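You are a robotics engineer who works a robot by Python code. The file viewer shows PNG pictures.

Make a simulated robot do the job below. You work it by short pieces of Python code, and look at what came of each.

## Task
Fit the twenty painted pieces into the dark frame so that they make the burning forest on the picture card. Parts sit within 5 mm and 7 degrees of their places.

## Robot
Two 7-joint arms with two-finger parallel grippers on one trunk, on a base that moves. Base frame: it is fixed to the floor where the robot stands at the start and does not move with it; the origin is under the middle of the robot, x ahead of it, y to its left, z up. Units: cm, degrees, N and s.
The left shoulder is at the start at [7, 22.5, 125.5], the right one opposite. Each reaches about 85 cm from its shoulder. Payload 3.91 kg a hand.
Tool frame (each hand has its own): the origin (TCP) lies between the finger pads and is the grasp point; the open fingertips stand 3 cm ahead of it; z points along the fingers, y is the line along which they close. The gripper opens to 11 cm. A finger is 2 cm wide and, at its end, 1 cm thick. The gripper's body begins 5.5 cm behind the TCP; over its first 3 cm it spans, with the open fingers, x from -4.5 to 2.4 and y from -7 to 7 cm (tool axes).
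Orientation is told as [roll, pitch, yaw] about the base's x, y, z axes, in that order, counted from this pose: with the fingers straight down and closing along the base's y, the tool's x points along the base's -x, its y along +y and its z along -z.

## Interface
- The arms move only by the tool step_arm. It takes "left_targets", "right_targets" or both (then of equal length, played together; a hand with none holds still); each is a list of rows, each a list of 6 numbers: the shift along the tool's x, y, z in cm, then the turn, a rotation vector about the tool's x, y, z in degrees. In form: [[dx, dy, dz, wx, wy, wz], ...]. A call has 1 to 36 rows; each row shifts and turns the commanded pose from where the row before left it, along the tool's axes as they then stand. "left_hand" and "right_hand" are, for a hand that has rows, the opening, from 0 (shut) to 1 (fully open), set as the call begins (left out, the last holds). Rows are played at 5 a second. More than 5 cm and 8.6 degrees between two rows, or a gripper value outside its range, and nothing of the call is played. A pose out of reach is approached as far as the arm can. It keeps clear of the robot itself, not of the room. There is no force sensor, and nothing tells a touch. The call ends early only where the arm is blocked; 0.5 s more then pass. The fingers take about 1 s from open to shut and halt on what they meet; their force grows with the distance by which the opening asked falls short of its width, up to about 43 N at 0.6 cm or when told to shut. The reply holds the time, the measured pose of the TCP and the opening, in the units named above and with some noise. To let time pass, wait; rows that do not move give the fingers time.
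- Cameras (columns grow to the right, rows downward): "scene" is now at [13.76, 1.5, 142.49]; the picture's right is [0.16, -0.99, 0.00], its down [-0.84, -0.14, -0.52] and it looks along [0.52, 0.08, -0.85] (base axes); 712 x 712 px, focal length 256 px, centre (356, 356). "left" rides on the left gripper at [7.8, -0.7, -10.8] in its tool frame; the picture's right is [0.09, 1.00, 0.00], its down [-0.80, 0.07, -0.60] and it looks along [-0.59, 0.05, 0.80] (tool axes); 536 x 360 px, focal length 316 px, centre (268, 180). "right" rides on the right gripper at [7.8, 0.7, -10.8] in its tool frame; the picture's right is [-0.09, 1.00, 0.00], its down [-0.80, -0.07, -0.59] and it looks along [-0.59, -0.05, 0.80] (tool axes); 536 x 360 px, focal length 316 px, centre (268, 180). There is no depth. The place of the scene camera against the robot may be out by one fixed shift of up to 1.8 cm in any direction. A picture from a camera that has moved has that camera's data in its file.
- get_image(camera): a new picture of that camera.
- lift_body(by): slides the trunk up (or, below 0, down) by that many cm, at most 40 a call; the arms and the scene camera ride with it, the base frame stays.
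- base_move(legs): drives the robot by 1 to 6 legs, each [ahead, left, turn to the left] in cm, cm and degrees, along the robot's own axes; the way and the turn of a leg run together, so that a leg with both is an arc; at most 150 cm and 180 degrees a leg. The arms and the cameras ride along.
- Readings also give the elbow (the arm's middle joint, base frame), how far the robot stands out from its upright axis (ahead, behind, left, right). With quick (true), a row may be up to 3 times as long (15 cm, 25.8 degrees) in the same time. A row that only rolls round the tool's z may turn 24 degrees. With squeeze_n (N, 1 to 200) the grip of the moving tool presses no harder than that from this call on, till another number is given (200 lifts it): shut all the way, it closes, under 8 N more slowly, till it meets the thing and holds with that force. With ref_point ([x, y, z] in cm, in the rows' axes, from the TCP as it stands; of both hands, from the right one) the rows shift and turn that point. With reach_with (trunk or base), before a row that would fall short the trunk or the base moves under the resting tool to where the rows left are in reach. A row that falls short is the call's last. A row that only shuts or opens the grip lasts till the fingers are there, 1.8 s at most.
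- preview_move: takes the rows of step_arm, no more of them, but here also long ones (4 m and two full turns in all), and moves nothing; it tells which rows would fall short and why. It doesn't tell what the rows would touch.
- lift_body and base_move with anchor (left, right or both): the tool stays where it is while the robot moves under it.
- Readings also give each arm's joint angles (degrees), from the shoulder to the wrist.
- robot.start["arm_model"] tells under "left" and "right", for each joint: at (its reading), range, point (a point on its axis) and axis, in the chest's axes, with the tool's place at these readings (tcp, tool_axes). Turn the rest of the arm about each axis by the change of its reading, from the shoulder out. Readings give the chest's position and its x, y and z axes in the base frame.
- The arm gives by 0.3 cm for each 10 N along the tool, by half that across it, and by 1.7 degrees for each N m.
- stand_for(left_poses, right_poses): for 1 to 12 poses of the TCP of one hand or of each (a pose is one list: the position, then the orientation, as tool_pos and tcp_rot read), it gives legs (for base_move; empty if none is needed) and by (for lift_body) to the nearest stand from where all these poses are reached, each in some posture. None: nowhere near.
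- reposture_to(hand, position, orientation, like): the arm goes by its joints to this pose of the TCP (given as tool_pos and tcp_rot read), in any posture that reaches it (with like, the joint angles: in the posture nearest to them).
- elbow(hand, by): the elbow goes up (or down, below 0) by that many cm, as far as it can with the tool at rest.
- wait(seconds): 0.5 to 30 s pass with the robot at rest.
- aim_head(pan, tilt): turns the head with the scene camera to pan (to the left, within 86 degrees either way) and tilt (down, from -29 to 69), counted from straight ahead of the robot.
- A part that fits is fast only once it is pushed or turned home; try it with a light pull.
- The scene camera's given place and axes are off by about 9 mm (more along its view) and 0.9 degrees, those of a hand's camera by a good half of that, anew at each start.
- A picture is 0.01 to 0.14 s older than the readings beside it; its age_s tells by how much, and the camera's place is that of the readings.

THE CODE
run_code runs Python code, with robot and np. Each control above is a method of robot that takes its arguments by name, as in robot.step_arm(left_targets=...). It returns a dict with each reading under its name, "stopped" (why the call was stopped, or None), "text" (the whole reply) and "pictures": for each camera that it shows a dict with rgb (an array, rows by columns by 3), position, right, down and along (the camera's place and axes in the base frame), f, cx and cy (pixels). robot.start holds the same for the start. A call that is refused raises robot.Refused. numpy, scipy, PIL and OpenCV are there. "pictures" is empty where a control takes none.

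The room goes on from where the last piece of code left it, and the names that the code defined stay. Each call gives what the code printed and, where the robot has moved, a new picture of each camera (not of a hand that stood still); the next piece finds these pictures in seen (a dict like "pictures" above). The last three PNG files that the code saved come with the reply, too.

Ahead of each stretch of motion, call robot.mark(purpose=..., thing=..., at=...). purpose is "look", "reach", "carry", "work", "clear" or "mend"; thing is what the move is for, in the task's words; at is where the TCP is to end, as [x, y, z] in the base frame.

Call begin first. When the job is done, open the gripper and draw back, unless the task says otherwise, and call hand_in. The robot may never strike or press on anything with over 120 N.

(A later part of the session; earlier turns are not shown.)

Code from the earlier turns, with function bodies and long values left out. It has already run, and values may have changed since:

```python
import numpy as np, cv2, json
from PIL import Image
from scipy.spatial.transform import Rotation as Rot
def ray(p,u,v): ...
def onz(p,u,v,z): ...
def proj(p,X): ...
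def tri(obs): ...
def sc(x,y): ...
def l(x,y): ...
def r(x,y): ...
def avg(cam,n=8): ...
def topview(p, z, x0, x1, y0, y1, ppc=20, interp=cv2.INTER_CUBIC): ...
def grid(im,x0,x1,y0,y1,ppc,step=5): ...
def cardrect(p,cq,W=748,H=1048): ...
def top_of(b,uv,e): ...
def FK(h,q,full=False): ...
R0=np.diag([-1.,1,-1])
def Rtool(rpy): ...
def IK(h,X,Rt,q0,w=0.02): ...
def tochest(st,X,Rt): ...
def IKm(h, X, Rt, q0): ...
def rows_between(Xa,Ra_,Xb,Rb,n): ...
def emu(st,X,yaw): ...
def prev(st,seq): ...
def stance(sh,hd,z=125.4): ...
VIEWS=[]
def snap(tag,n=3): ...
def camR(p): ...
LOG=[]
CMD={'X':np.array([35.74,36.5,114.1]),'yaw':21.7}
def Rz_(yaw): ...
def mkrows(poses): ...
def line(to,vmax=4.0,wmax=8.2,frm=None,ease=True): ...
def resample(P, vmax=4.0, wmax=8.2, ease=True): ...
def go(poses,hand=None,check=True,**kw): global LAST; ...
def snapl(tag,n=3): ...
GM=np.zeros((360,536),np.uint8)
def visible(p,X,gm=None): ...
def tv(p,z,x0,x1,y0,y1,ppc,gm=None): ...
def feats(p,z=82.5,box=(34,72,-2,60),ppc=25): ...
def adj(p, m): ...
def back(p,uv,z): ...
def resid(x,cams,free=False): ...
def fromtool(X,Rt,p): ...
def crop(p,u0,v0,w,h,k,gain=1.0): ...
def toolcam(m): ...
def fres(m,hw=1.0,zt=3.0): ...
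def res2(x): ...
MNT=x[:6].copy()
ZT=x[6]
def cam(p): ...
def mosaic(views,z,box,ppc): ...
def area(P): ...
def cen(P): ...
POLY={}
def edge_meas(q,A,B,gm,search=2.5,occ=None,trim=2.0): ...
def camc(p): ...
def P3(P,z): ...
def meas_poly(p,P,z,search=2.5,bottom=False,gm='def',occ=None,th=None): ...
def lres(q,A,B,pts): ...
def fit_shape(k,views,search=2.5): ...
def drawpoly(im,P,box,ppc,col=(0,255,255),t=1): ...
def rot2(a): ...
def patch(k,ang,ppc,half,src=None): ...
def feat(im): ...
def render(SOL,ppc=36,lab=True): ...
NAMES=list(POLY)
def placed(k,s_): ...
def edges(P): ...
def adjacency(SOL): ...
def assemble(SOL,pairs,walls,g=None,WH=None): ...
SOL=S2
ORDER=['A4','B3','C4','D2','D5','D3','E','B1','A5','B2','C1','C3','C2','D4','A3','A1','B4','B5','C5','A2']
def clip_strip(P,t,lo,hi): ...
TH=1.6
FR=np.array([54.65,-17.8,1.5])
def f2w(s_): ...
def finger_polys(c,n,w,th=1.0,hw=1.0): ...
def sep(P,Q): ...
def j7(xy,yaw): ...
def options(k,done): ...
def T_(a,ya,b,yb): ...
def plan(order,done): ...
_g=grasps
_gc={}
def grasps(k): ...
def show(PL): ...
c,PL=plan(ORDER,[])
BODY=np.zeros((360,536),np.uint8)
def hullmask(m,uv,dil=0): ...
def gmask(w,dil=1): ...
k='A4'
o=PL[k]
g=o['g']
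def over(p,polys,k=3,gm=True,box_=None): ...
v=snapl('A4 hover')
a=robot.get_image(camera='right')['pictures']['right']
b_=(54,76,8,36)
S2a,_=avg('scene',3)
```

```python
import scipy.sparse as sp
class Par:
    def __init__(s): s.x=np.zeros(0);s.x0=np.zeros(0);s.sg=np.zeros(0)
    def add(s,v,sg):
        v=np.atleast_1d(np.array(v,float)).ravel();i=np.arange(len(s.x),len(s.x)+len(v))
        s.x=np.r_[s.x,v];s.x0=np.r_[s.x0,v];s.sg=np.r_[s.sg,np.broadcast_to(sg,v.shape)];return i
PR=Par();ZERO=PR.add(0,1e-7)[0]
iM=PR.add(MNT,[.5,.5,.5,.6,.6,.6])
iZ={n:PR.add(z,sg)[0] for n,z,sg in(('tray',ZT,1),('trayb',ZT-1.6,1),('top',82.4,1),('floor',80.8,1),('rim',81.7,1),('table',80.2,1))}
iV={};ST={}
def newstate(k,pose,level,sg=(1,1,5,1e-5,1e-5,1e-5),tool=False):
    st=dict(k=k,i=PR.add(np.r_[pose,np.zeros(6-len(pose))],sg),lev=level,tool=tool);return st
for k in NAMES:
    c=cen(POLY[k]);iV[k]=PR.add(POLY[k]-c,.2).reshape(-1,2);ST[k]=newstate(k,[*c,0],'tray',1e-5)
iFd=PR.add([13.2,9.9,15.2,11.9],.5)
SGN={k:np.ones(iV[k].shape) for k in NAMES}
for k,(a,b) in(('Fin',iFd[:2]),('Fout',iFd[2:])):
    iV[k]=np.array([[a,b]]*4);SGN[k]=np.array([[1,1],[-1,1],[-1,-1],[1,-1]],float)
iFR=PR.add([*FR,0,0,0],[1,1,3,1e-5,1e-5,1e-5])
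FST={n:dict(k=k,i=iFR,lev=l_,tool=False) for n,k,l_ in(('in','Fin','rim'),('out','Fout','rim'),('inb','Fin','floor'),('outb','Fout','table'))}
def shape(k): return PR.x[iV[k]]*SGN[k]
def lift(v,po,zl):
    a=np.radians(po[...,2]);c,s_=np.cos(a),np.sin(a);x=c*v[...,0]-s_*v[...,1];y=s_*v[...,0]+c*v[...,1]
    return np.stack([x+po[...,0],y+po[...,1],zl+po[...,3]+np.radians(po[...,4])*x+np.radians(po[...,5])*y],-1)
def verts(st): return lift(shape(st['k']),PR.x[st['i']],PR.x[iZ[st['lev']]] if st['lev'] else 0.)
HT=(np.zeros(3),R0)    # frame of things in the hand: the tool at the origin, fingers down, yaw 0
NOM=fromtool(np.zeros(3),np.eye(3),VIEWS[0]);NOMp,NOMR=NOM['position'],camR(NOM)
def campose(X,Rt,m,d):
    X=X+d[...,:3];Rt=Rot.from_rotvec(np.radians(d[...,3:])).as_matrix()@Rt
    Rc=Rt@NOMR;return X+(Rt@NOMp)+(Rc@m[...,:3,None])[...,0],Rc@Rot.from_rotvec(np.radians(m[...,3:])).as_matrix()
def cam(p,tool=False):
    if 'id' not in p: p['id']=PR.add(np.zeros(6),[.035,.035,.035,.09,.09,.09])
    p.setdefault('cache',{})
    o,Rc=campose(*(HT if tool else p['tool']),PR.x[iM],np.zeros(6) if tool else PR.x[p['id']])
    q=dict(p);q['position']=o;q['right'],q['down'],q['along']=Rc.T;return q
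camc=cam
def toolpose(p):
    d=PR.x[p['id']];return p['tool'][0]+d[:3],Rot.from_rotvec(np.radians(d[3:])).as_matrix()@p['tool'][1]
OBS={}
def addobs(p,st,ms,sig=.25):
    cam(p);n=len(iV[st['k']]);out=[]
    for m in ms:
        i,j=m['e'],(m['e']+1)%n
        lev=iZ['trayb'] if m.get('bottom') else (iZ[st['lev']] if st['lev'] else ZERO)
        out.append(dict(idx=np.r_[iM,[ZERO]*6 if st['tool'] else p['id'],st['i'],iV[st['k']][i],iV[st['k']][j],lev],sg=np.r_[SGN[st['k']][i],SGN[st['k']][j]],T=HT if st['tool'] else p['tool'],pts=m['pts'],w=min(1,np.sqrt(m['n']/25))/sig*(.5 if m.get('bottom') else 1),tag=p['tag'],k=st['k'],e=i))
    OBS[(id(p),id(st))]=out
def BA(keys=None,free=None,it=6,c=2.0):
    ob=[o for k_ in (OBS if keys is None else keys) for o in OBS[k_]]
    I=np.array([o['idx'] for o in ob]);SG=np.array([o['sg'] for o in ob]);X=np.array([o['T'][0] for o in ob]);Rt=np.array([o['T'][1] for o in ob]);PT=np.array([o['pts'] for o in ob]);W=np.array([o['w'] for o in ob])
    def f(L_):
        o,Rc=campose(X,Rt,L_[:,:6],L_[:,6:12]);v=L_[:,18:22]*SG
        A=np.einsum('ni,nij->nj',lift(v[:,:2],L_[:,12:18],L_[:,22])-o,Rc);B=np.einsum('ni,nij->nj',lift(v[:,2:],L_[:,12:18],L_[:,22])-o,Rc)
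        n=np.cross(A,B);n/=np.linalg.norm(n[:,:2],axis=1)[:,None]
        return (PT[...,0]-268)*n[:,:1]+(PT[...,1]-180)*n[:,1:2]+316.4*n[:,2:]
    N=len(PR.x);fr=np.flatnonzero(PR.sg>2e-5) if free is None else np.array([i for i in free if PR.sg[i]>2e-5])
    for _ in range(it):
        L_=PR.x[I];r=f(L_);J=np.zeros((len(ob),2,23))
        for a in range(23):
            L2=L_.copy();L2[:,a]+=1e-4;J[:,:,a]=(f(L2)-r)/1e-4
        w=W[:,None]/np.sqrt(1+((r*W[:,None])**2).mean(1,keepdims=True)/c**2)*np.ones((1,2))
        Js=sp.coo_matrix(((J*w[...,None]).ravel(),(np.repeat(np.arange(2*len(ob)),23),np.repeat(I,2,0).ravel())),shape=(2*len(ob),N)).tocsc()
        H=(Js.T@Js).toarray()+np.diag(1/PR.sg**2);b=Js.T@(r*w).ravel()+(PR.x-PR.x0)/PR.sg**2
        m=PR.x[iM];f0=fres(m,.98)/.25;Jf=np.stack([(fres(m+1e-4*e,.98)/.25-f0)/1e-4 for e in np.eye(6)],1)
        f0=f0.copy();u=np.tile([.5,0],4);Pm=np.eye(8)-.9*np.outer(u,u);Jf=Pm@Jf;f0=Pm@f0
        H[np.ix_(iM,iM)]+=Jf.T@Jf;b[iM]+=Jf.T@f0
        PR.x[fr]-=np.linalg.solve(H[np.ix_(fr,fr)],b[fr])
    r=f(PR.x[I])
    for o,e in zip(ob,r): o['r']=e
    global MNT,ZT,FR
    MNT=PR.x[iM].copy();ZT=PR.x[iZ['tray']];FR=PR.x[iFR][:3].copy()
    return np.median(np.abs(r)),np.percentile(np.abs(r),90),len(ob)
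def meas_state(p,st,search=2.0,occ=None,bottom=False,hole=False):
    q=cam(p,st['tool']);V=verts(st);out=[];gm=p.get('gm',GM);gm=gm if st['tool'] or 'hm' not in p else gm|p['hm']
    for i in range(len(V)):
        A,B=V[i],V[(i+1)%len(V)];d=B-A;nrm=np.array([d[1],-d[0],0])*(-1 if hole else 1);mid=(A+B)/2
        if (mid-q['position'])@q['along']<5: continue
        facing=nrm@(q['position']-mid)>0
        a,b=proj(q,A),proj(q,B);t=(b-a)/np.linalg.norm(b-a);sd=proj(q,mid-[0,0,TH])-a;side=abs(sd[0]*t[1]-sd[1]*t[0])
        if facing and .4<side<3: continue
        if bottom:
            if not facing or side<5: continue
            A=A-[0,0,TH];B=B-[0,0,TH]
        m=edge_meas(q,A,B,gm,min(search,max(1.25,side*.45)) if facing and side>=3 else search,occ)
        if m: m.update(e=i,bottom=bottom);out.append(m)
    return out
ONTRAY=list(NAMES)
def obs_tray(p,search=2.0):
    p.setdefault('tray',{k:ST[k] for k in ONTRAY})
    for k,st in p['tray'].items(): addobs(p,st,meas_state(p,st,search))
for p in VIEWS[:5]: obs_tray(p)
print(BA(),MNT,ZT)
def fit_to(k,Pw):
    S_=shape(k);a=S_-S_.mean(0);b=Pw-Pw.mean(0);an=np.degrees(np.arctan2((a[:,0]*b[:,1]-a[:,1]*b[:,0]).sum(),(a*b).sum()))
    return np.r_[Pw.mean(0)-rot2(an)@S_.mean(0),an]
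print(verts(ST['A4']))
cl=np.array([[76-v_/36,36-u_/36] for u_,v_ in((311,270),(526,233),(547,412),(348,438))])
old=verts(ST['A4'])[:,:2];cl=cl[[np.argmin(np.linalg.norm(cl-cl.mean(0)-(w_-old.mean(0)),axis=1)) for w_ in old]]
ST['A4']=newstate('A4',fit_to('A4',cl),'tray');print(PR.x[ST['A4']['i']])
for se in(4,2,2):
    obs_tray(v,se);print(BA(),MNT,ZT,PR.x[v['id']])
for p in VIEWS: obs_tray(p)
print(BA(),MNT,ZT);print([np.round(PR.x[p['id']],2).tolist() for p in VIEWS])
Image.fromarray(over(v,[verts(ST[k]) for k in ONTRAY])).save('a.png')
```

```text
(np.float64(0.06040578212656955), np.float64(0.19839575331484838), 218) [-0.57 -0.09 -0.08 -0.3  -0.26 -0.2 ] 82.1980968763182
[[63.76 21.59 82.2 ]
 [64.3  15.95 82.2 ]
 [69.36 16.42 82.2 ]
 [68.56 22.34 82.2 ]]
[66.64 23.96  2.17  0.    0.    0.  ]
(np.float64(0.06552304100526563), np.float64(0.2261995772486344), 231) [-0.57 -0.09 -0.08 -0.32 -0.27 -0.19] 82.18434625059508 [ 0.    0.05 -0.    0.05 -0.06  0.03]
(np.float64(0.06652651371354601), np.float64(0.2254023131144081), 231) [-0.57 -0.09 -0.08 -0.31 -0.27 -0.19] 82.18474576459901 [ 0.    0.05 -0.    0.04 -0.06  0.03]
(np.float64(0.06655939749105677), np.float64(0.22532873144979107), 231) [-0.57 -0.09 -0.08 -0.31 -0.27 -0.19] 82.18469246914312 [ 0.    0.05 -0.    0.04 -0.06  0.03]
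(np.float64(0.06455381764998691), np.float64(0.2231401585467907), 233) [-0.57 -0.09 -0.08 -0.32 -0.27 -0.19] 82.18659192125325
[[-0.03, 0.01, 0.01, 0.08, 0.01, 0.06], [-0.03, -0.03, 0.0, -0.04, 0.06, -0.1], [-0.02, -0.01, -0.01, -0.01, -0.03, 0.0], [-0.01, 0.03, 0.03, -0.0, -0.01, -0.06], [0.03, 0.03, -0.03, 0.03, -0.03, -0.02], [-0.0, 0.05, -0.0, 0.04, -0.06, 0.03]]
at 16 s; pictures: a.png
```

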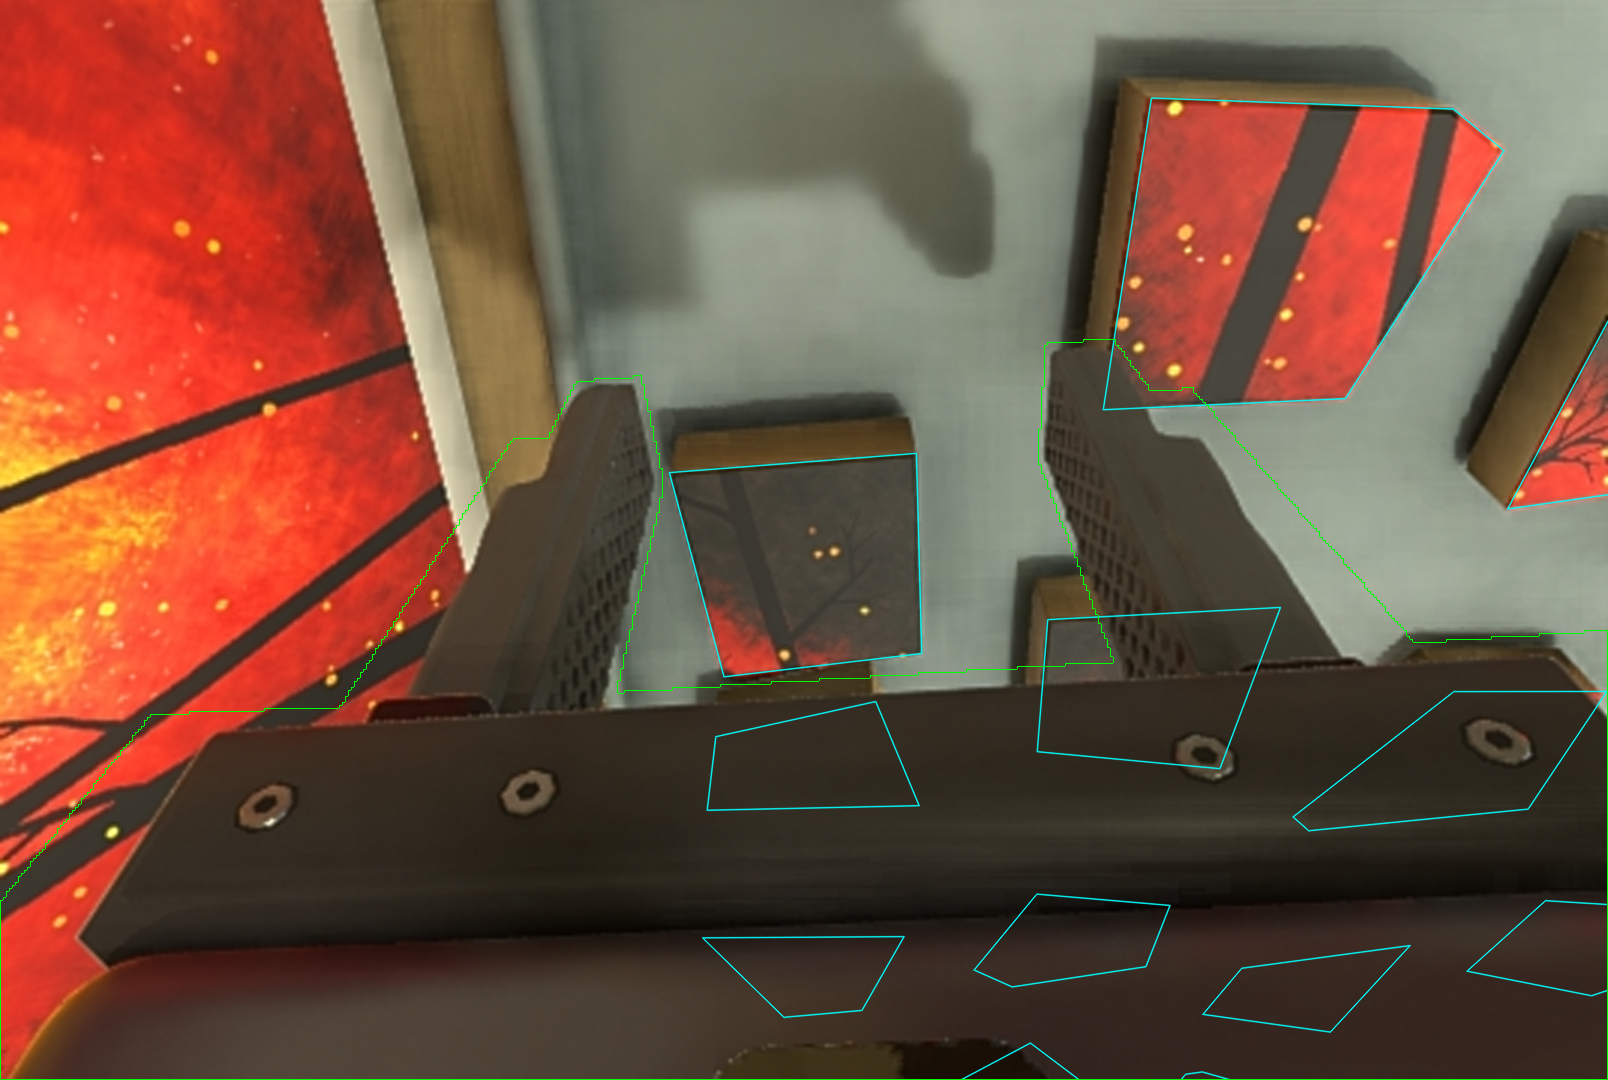

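```python
def sync():
    for k in NAMES:
        if k in ONTRAY: POLY[k]=verts(ST[k])[:,:2]
def regrasp(k,g0):
    c=[g for g in grasps(k)[0] if g['e']==g0['e'] and g['kind']==g0['kind']]
    return c[0] if c else min([g for g in grasps(k)[1] if g['e']==g0['e']],key=lambda g:g['cost'])
def yaw_of(Rt,near):
    a=np.degrees(np.arctan2(-Rt[0,1],Rt[1,1]));return a+360*np.round((near-a)/360)
def gyaw(g,near):
    a=np.degrees(np.arctan2(g['n'][1],g['n'][0]))-90;return a+180*np.round((near-a)/180)
def tip(p):
    # measured point between the fingertips, told as the TCP of an upright hand
    X,Rt=toolpose(p);return np.r_[X+Rt@[0,0,3]+[0,0,3],yaw_of(Rt,p['cmd'][3])]
def bez(P,n=200):
    P=np.array(P,float);t=np.linspace(0,1,n)[:,None,None];Q=np.broadcast_to(P,(n,)+P.shape)
    while Q.shape[1]>1: Q=Q[:,:-1]*(1-t)+Q[:,1:]*t
    return Q[:,0]
def cur(): return np.r_[CMD['X'],CMD['yaw']]
DEPTH=.52
sync();g=regrasp('A4',PL['A4']['g']);want=np.r_[g['c'],ZT+3-DEPTH,gyaw(g,CMD['yaw'])]
off=cur()-tip(v);print(want,off)
to=want+off
robot.mark(purpose='reach',thing='dark top-right corner piece',at=[float(a) for a in want[:3]])
go(resample(bez([cur(),to+[0,0,3,0],to+[0,0,2.5,0],to]),1.6))
v=snapl('A4 down',2);v['gm']=gmask(v['w'])
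for se in(3,2): obs_tray(v,se);BA(it=3)
print(tip(v)-want,PR.x[v['id']])
Image.fromarray(over(v,[verts(ST[k]) for k in ONTRAY])).save('a.png')
```

```text
[  66.58   23.98   84.67 -259.56] [0.27 0.52 0.04 0.02]
t 17.4 pos [66.81, 24.24, 84.65] rot [0.2, -0.3, 100.5] err [-0.04 -0.26 -0.06] w 6.65 q [89.1, 41.9, -117.4, 75.1, -62.4, 6.5, 46.1] chest z 125.35
[ 0.14  0.19 -0.01  0.02] [-0.07 -0.08  0.01 -0.06  0.06 -0.04]
at 17 s; pictures: scene, right, a.png
```

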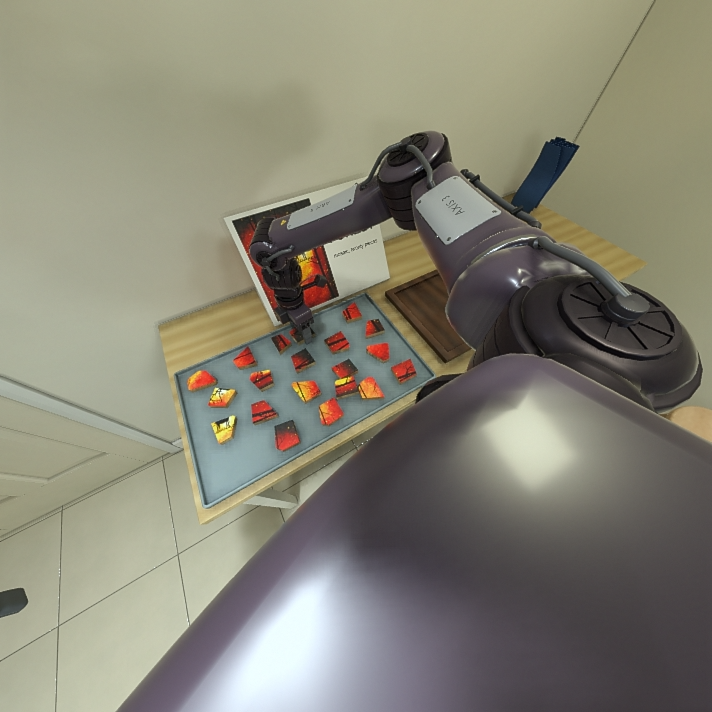

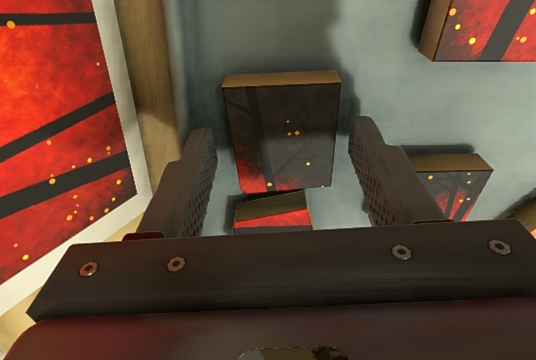

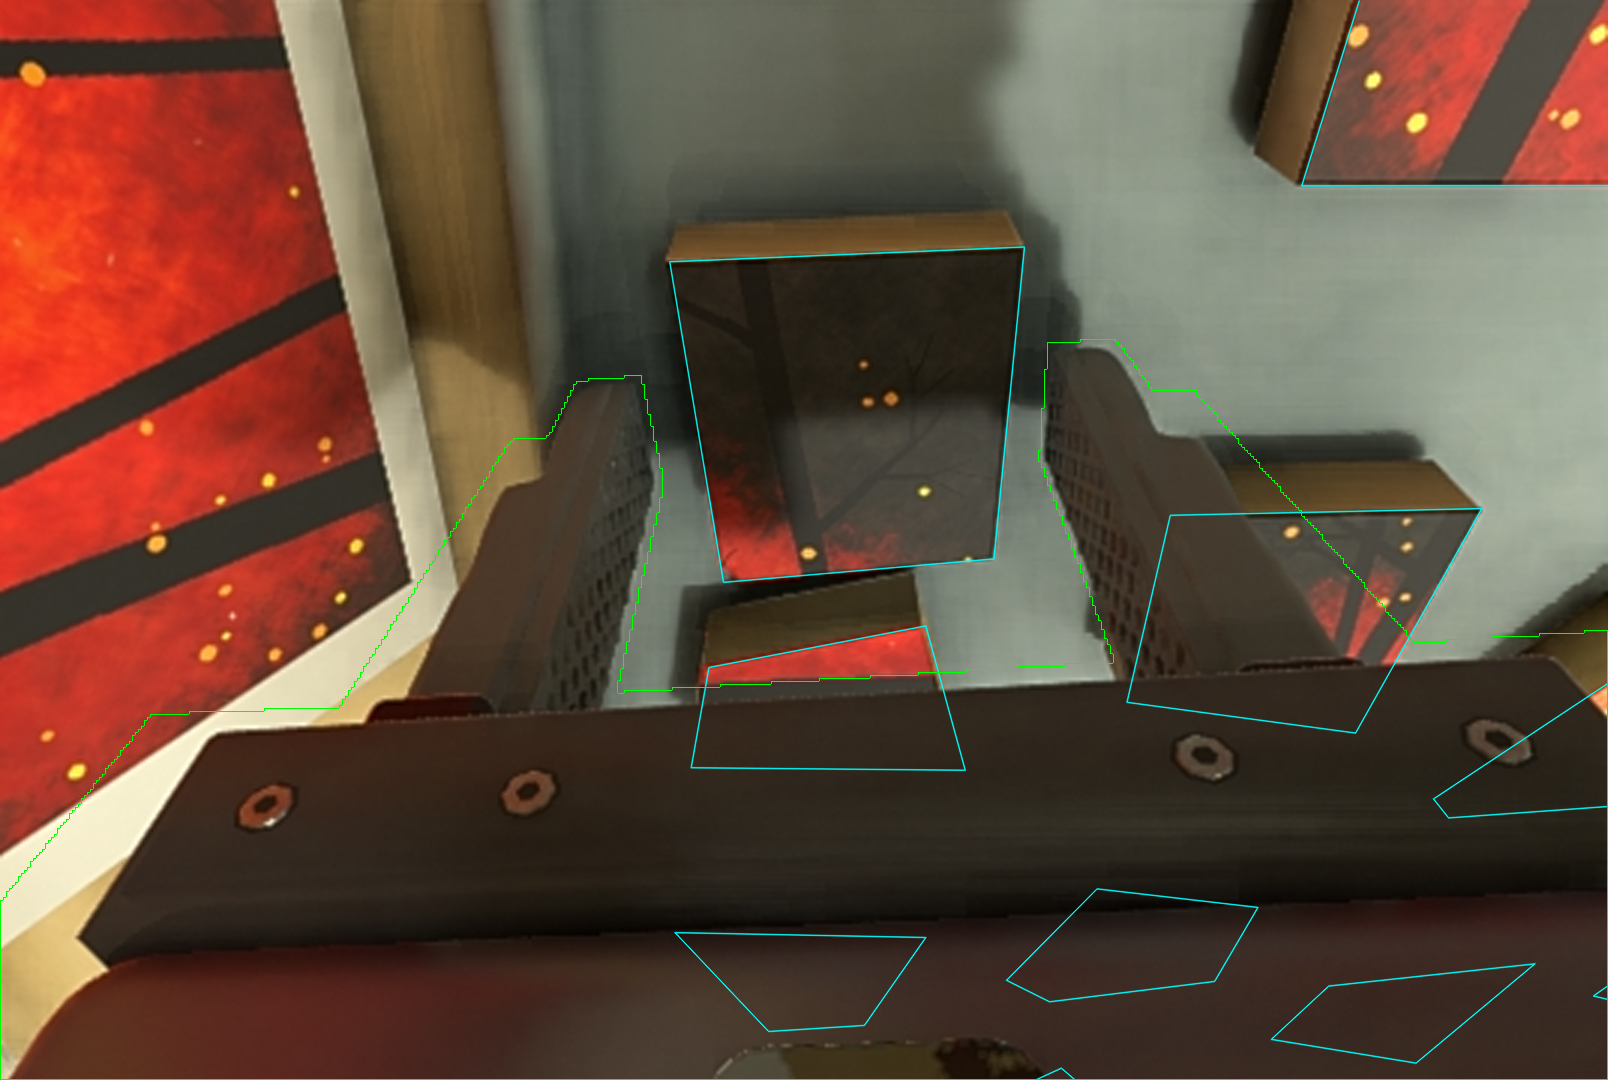

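```python
robot.mark(purpose='reach',thing='dark top-right corner piece',at=[float(a) for a in want[:3]])
r_=go([cur()],hand=0,check=False,squeeze_n=14)
v=snapl('A4 shut',2);v['gm']=gmask(v['w'])
def to_hand(p,st):
    X,Rt=toolpose(p);V=(verts(st)-X)@Rt@R0.T
    po=fit_to(st['k'],V[:,:2]);S_=shape(st['k'])@rot2(po[2]).T
    co=np.linalg.lstsq(np.c_[np.ones(len(V)),S_],V[:,2],rcond=None)[0]
    return np.r_[po,co[0],np.degrees(co[1:])]
def grab_state(p,k):
    cam(p);po=to_hand(p,ST[k]);return newstate(k,po,None,(.5,.5,5,.04,.4,.4),tool=True)
cam(v);H=grab_state(v,'A4');print(PR.x[H['i']])
for se in(6,3,2):
    addobs(v,H,meas_state(v,H,se));print(BA([(id(v),id(H))],free=H['i']),PR.x[H['i']])
def overh(p,H,others=(),k=4,box_=(150,20,420,240)):
    im=over(p,list(others),k,False);q=cam(p,True)
    if H: cv2.polylines(im,[np.round((proj(q,verts(H))*k-.5)*16).astype(np.int32)],True,(0,255,0),1,cv2.LINE_AA,4)
    return im if box_ is None else im[box_[1]*k:box_[3]*k,box_[0]*k:box_[2]*k]
Image.fromarray(overh(v,H)).save('a.png')
```

```text
t 19.2 pos [66.74, 24.25, 84.73] rot [0.2, 0.0, 100.4] err [-0.11 -0.25  0.02] w 4.92 q [89.1, 41.7, -117.4, 75.0, -62.7, 6.3, 46.2] chest z 125.36
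[ -0.19   0.13 -97.92  -2.55   0.    -0.2 ]
(np.float64(0.031610494172833015), np.float64(0.17512654462294286), 4) [ -0.11  -0.01 -97.08  -2.6    0.25  -0.25]
(np.float64(0.04604639858795334), np.float64(0.17508688896596603), 4) [ -0.11  -0.01 -97.12  -2.59   0.22  -0.29]
(np.float64(0.03315028752308358), np.float64(0.1819191615809519), 4) [ -0.11  -0.01 -97.13  -2.59   0.19  -0.29]
at 19 s; pictures: scene, right, a.png
```

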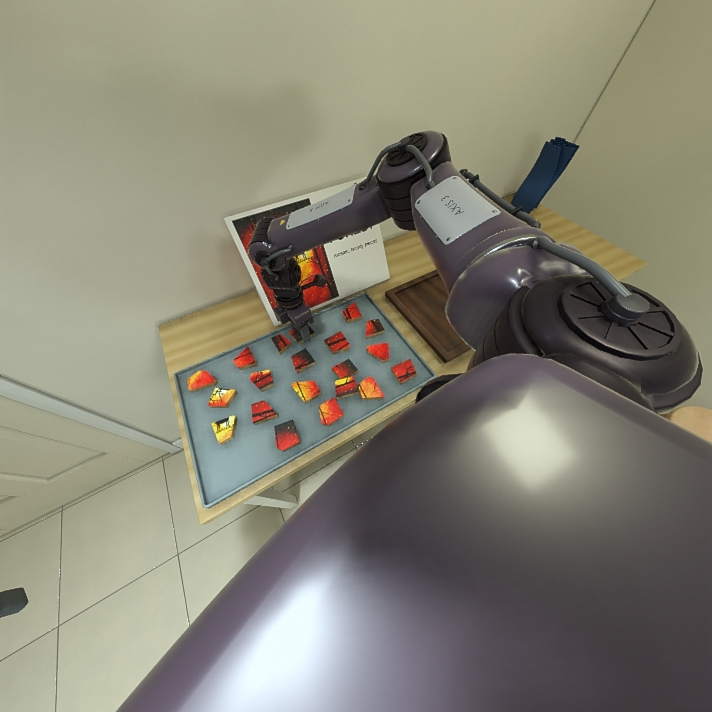

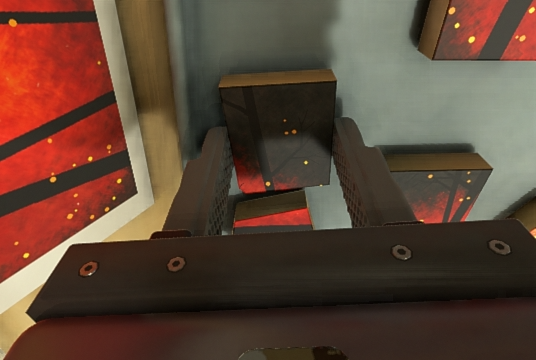

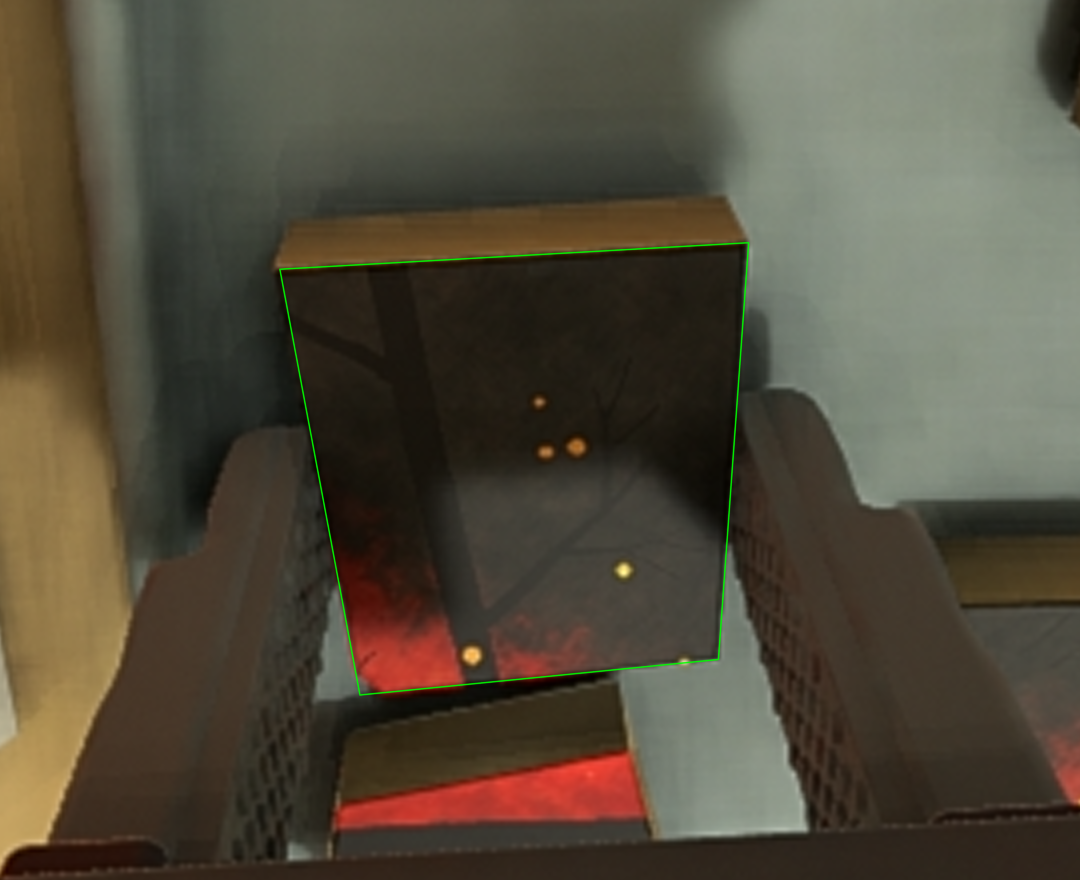

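```python
ONTRAY.remove('A4')
robot.mark(purpose='carry',thing='dark top-right corner piece',at=[65.2,-24.6,85])
a=cur();to=np.array([64.5,-16,94,-183.])
go(resample(bez([a,a+[0,0,7,0],a+[-1,-2,11,3],to]),3.8))
def held(v,H,search=(4,2)):
    v['gm']=gmask(v['w'])
    for se in search:
        addobs(v,H,meas_state(v,H,se));r=BA([(id(v),id(H))],free=H['i'],it=4)
    V=verts(H);v['hm']=hullmask(np.zeros((360,536),np.uint8),proj(cam(v,True),np.r_[V,V-[0,0,TH]]),2)
    return r
v=snapl('A4 over frame');print(held(v,H),PR.x[H['i']])
Image.fromarray(overh(v,H,[verts(st) for st in FST.values()],3,None)).save('a.png')
```

```text
t 23.2 pos [64.38, -16.01, 93.94] rot [-0.3, 0.0, 176.9] err [-0.12 -0.01 -0.06] w 4.92 q [111.6, 82.7, -127.2, 60.3, -77.3, 10.2, -87.4] chest z 125.54
(np.float64(0.07710382112001568), np.float64(0.14185563710518456), 4) [ -0.15  -0.03 -96.87  -2.52  -0.19  -0.04]
at 23 s; pictures: scene, right, a.png
```

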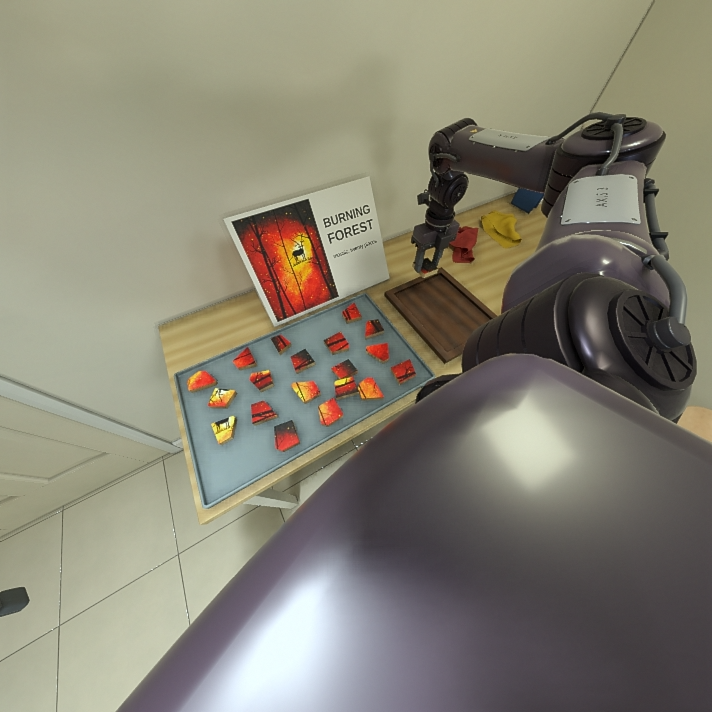

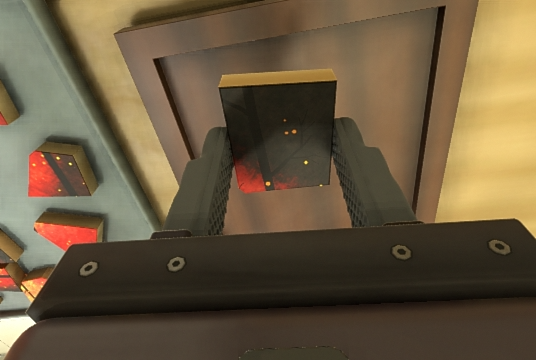

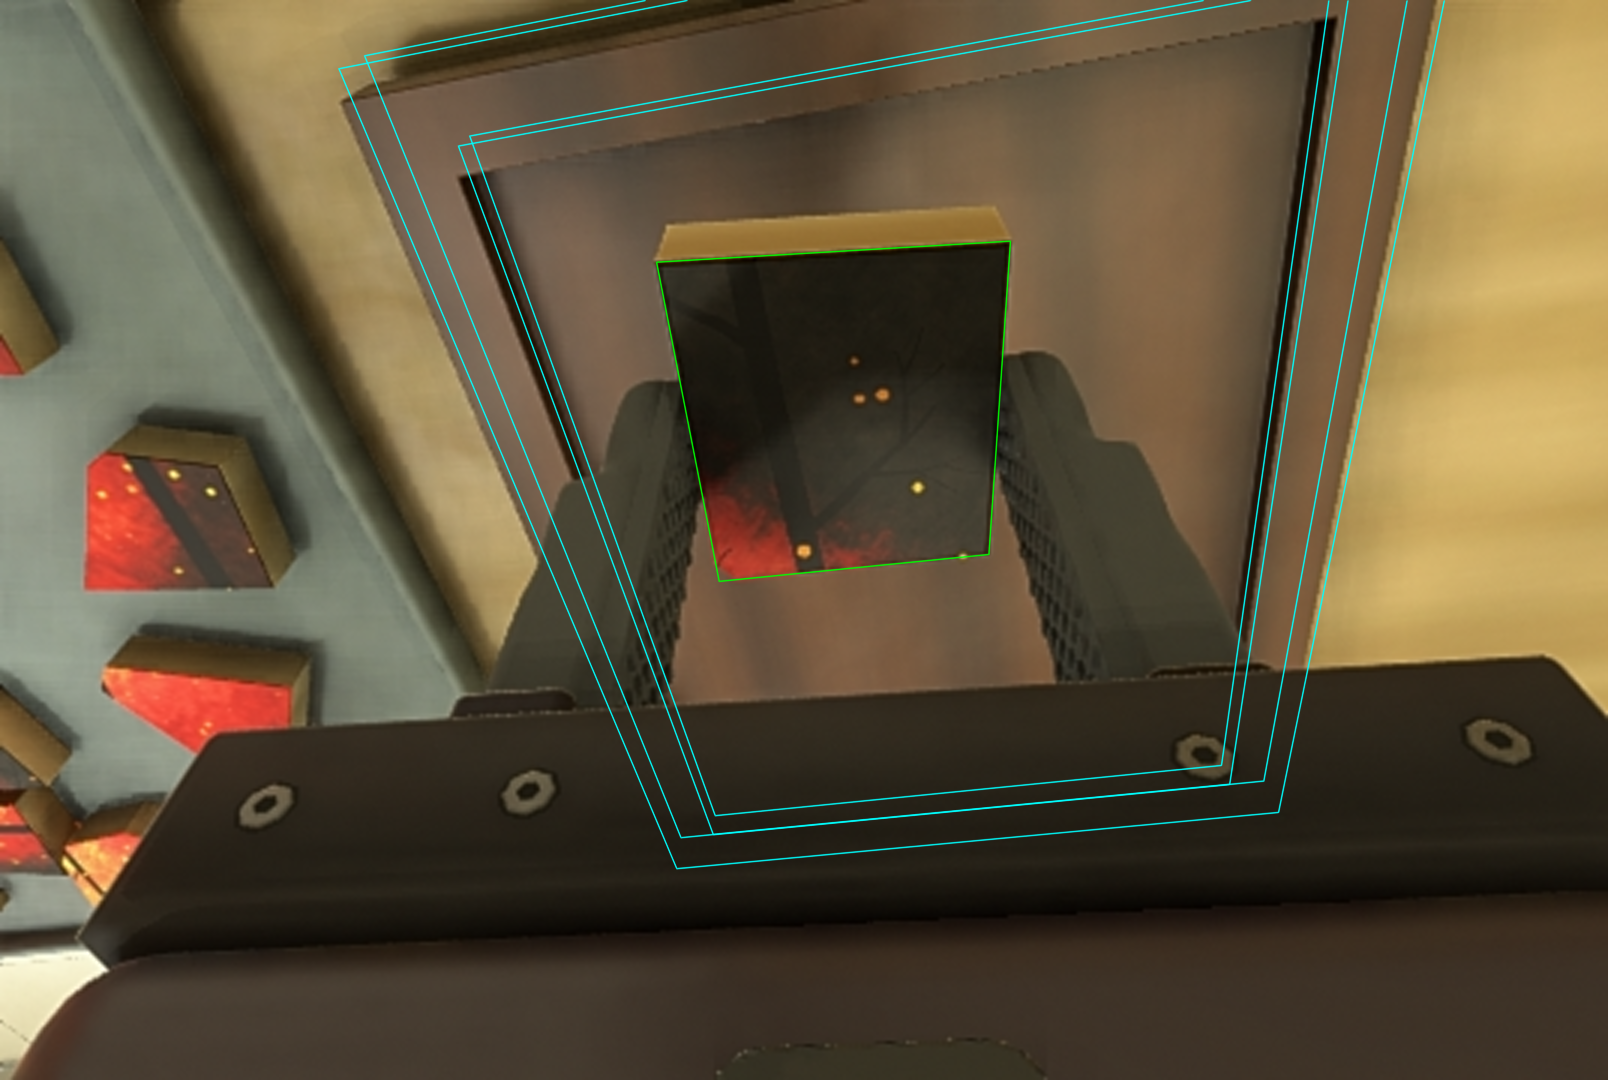

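```python
p0=VIEWS[0]
for nm,(a,b) in dict(in_far_left=((460,178),None),in_far_right=((1338,16),None),out_far_left=((342,102),None)).items():
    for z in(81.2,81.7,82.2): print(nm,z,back(cam(v),np.array(a)/3,z))
for nm,a in dict(in_near_left=(822,332),in_near_right=(431,373),out_near_left=(858,288),out_near_right=(378,340)).items():
    for z in(81.2,81.7,82.2): print(nm,z,back(cam(p0),np.array(a)/3,z))
Image.fromarray(np.vstack([crop(p0,115,80,190,70,8,1.5),crop(v,100,0,190,80,8,1.5)])).save('a.png')
Image.fromarray(np.hstack([crop(S2a,375,255,130,115,6,1.5),crop(seen['scene'],375,255,130,115,6,1.5)])).save('b.png')
```

```text
in_far_left 81.2 [66.77 -7.14 81.2 ]
in_far_left 81.7 [66.89 -7.34 81.7 ]
in_far_left 82.2 [67.01 -7.54 82.2 ]
in_far_right 81.2 [ 67.39 -27.44  81.2 ]
in_far_right 81.7 [ 67.49 -27.21  81.7 ]
in_far_right 82.2 [ 67.59 -26.98  82.2 ]
out_far_left 81.2 [68.8  -5.03 81.2 ]
out_far_left 81.7 [68.87 -5.28 81.7 ]
out_far_left 82.2 [68.94 -5.52 82.2 ]
in_near_left 81.2 [41.63 -8.27 81.2 ]
in_near_left 81.7 [41.41 -8.26 81.7 ]
in_near_left 82.2 [41.18 -8.25 82.2 ]
in_near_right 81.2 [ 42.12 -28.27  81.2 ]
in_near_right 81.7 [ 41.89 -28.03  81.7 ]
in_near_right 82.2 [ 41.66 -27.79  82.2 ]
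out_near_left 81.2 [39.53 -6.38 81.2 ]
out_near_left 81.7 [39.33 -6.39 81.7 ]
out_near_left 82.2 [39.13 -6.4  82.2 ]
out_near_right 81.2 [ 40.13 -30.32  81.2 ]
out_near_right 81.7 [ 39.92 -30.05  81.7 ]
out_near_right 82.2 [ 39.71 -29.79  82.2 ]
at 23 s; pictures: a.png, b.png
```

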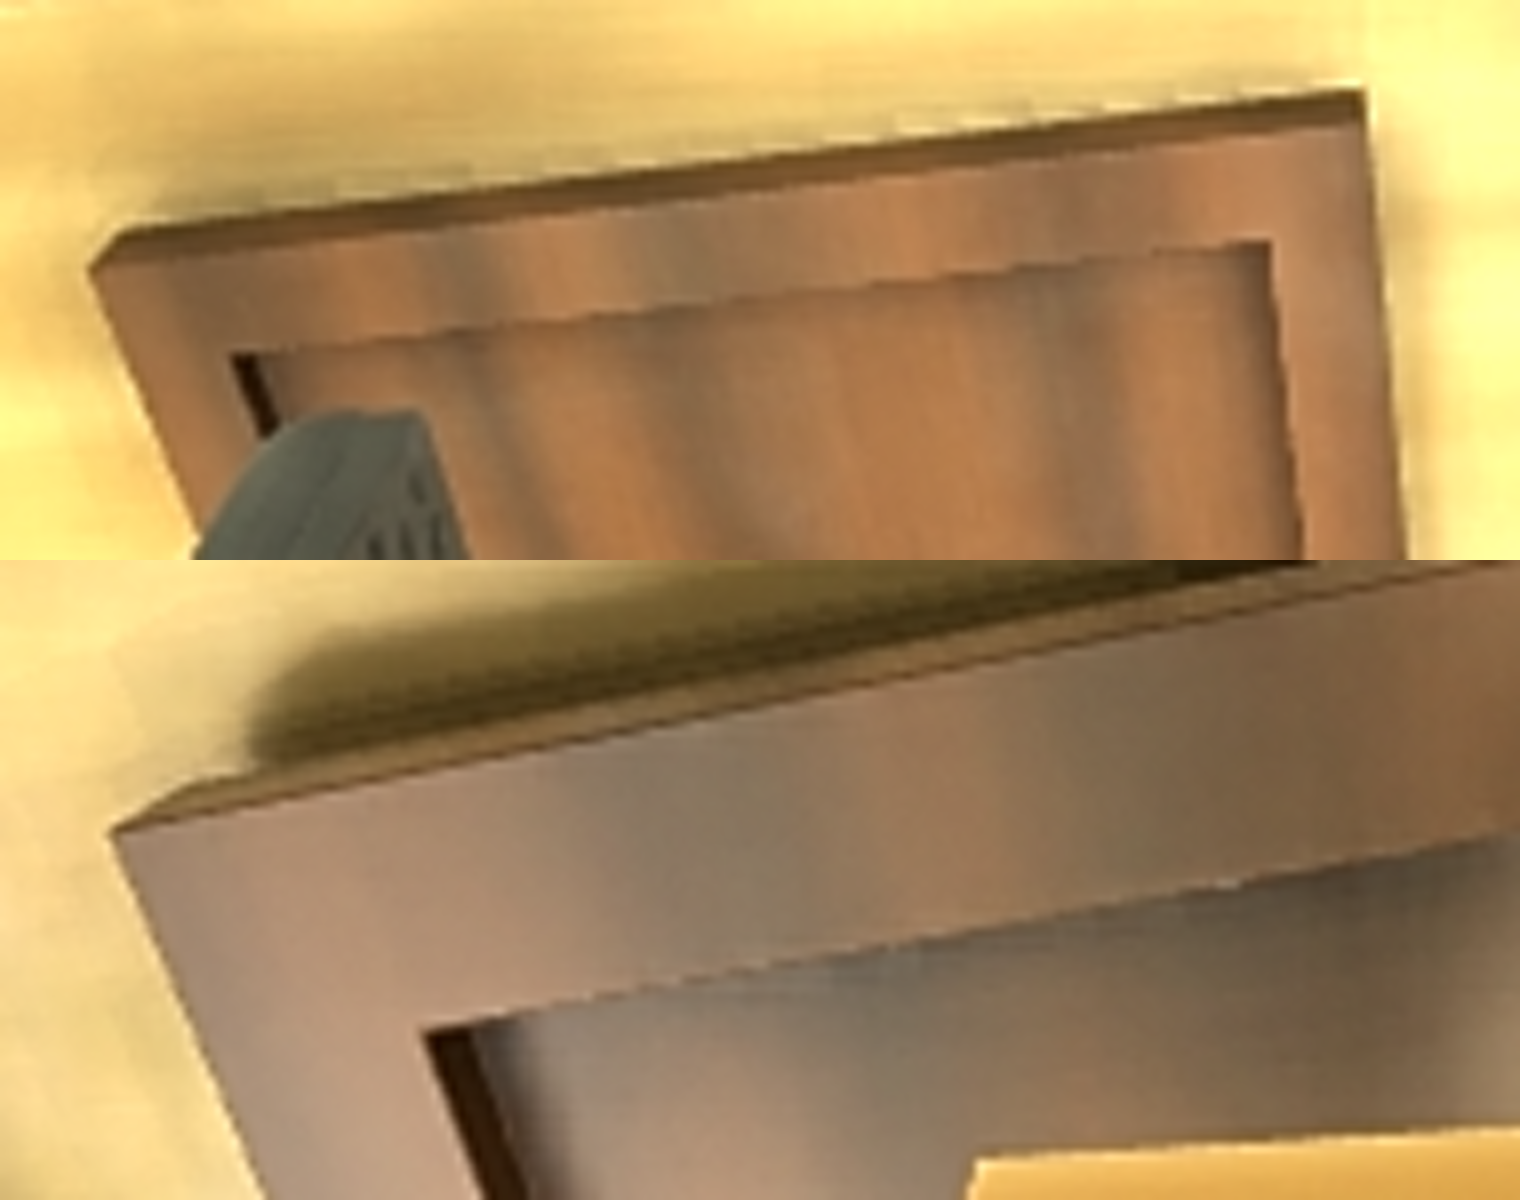

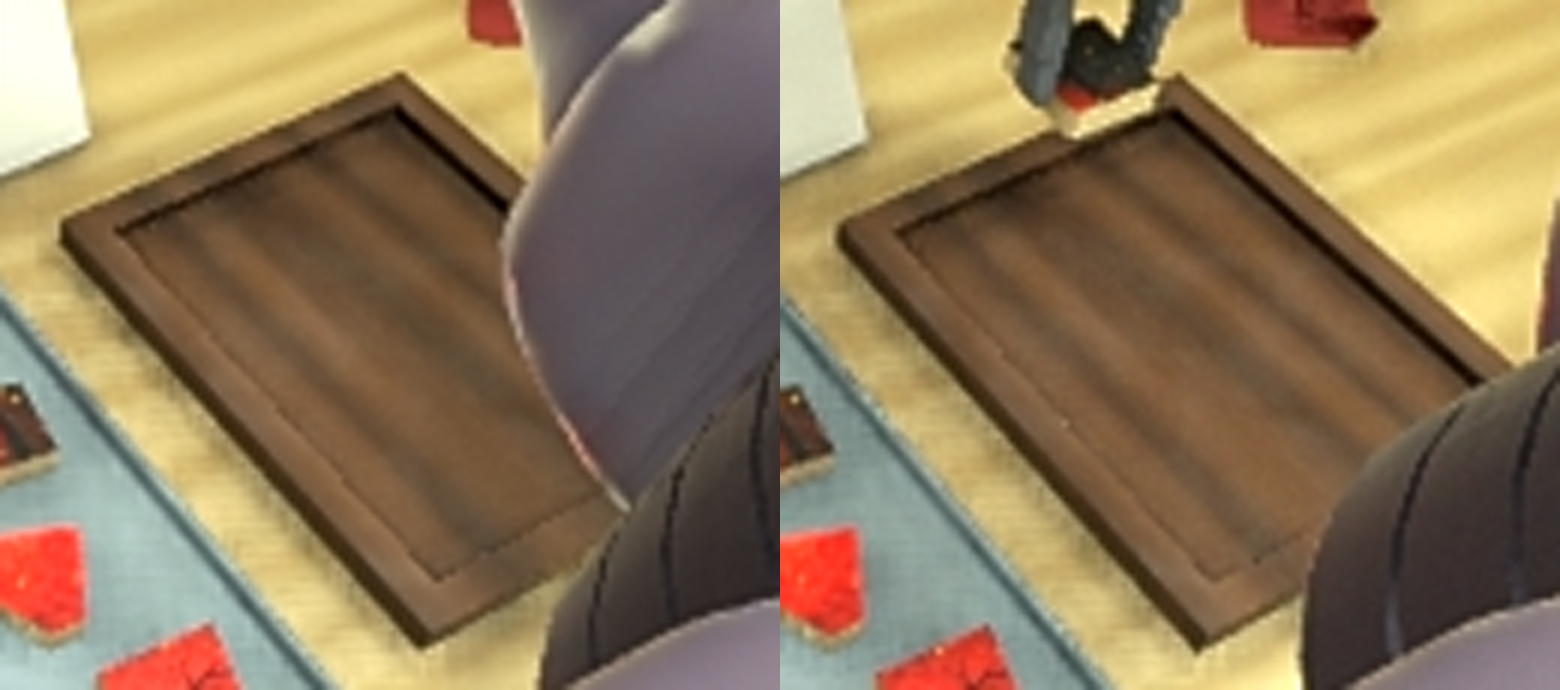

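```python
def setp(i,val): PR.x[i]=val;PR.x0[i]=val
setp(iFR[:3],[54.33,-17.65,1.55]);setp(iFd,[12.88,9.8,14.88,11.8]);setp(iZ['rim'],82.0);setp(iZ['floor'],81.0);setp(iZ['table'],80.35)
def frame_meas(p,name,search=2.0,occ=None,nseg=3):
    st=FST[name];q=cam(p);V=verts(st);out=[];gm=p.get('gm',GM);gm=gm|p['hm'] if 'hm' in p else gm
    hole=name.startswith('in');bot=name.endswith('b');h=(PR.x[iZ['rim']]-PR.x[iZ['floor' if hole else 'table']])
    for i in range(4):
        A0,B0=V[i],V[(i+1)%4];d=B0-A0;nrm=np.array([d[1],-d[0],0])*(-1 if hole else 1)
        for j in range(nseg):
            A,B=A0+d*j/nseg,A0+d*(j+1)/nseg;mid=(A+B)/2
            if min((A-q['position'])@q['along'],(B-q['position'])@q['along'])<4: continue
            facing=nrm@(q['position']-mid)>0
            a,b=proj(q,A),proj(q,B);t=(b-a)/np.linalg.norm(b-a);sd=proj(q,mid+[0,0,h if bot else -h])-a;side=abs(sd[0]*t[1]-sd[1]*t[0])
            if (facing and .4<side<2.8) or (bot and (not facing or side<2.8)): continue
            m=edge_meas(q,A,B,gm,min(search,max(1.25,side*.45)) if facing and side>=2.8 else search,occ)
            if m and m['n']>8: m.update(e=i);out.append(m)
    return out
def obs_frame(p,search=2.0,names=('in','out','inb','outb'),occ=None):
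    for n in names: addobs(p,FST[n],frame_meas(p,n,search,occ if n.startswith('in') else None),.3 if len(n)<4 and n!='inb' else .45)
for se in(3.5,2.5,2):
    obs_tray(v,se)
    for p in(p0,v): obs_frame(p,se)
    print(BA(it=4),FR,PR.x[iFd]*2,{n:round(PR.x[i],2) for n,i in iZ.items()},PR.x[v['id']],PR.x[p0['id']])
for p in(p0,v):
    for n,st in FST.items(): print(p['tag'],n,[(o['e'],np.round(o['r'],1).tolist()) for o in OBS[(id(p),id(st))]])
Image.fromarray(overh(v,H,[verts(st) for st in FST.values()]+[verts(ST[k]) for k in ONTRAY],3,(0,0,536,260))).save('a.png')
Image.fromarray(over(p0,[verts(st) for st in FST.values()],6,box_=(110,80,320,240))).save('b.png')
```

```text
(np.float64(0.07480045625019471), np.float64(0.25711870955456895), 297) [ 54.33 -17.64   1.83] [25.92 19.5  29.79 23.46] {'tray': np.float64(82.17), 'trayb': np.float64(80.56), 'top': np.float64(82.4), 'floor': np.float64(81.17), 'rim': np.float64(82.18), 'table': np.float64(80.33)} [-0.04  0.    0.02 -0.06  0.04  0.11] [-0.02 -0.01 -0.01  0.05 -0.02  0.04]
(np.float64(0.07250060228137656), np.float64(0.25358035674446633), 298) [ 54.33 -17.64   1.84] [25.94 19.5  29.8  23.45] {'tray': np.float64(82.16), 'trayb': np.float64(80.56), 'top': np.float64(82.4), 'floor': np.float64(81.18), 'rim': np.float64(82.19), 'table': np.float64(80.35)} [-0.04  0.01  0.02 -0.07  0.01  0.13] [-0.02 -0.01 -0.01  0.04 -0.02  0.04]
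(np.float64(0.0728356089563853), np.float64(0.2531387353514953), 299) [ 54.33 -17.64   1.84] [25.94 19.5  29.8  23.45] {'tray': np.float64(82.16), 'trayb': np.float64(80.56), 'top': np.float64(82.4), 'floor': np.float64(81.18), 'rim': np.float64(82.19), 'table': np.float64(80.35)} [-0.04  0.01  0.02 -0.07  0.01  0.14] [-0.02 -0.01 -0.01  0.04 -0.02  0.04]
start in [(0, [-0.1, 0.0]), (0, [-0.0, -0.0]), (0, [-0.1, -0.0]), (1, [-0.1, -0.1]), (1, [-0.0, -0.1]), (1, [-0.0, -0.1])]
start out [(0, [-0.1, 0.0]), (0, [-0.0, 0.0]), (0, [0.0, 0.2]), (1, [0.1, 0.2]), (1, [0.2, 0.2]), (1, [0.2, 0.1]), (2, [0.1, 0.1]), (2, [0.0, 0.0])]
start inb []
start outb [(1, [-0.3, -0.3]), (1, [-0.2, -0.2]), (1, [-0.1, -0.1])]
A4 over frame in [(0, [0.1, 0.1]), (2, [-0.1, -0.1]), (2, [-0.0, 0.1]), (3, [0.2, 0.3]), (3, [0.1, -0.3]), (3, [-0.0, 0.0])]
A4 over frame out [(0, [-0.1, 0.0]), (0, [-0.1, -0.0]), (2, [-0.2, -0.1]), (2, [0.0, 0.1]), (3, [-0.3, -0.3]), (3, [-0.2, -0.1])]
A4 over frame inb [(0, [-0.2, -0.1]), (2, [-0.0, 0.0]), (2, [0.1, 0.2])]
A4 over frame outb [(3, [0.5, 0.5]), (3, [0.5, 0.5])]
at 23 s; pictures: a.png, b.png
```

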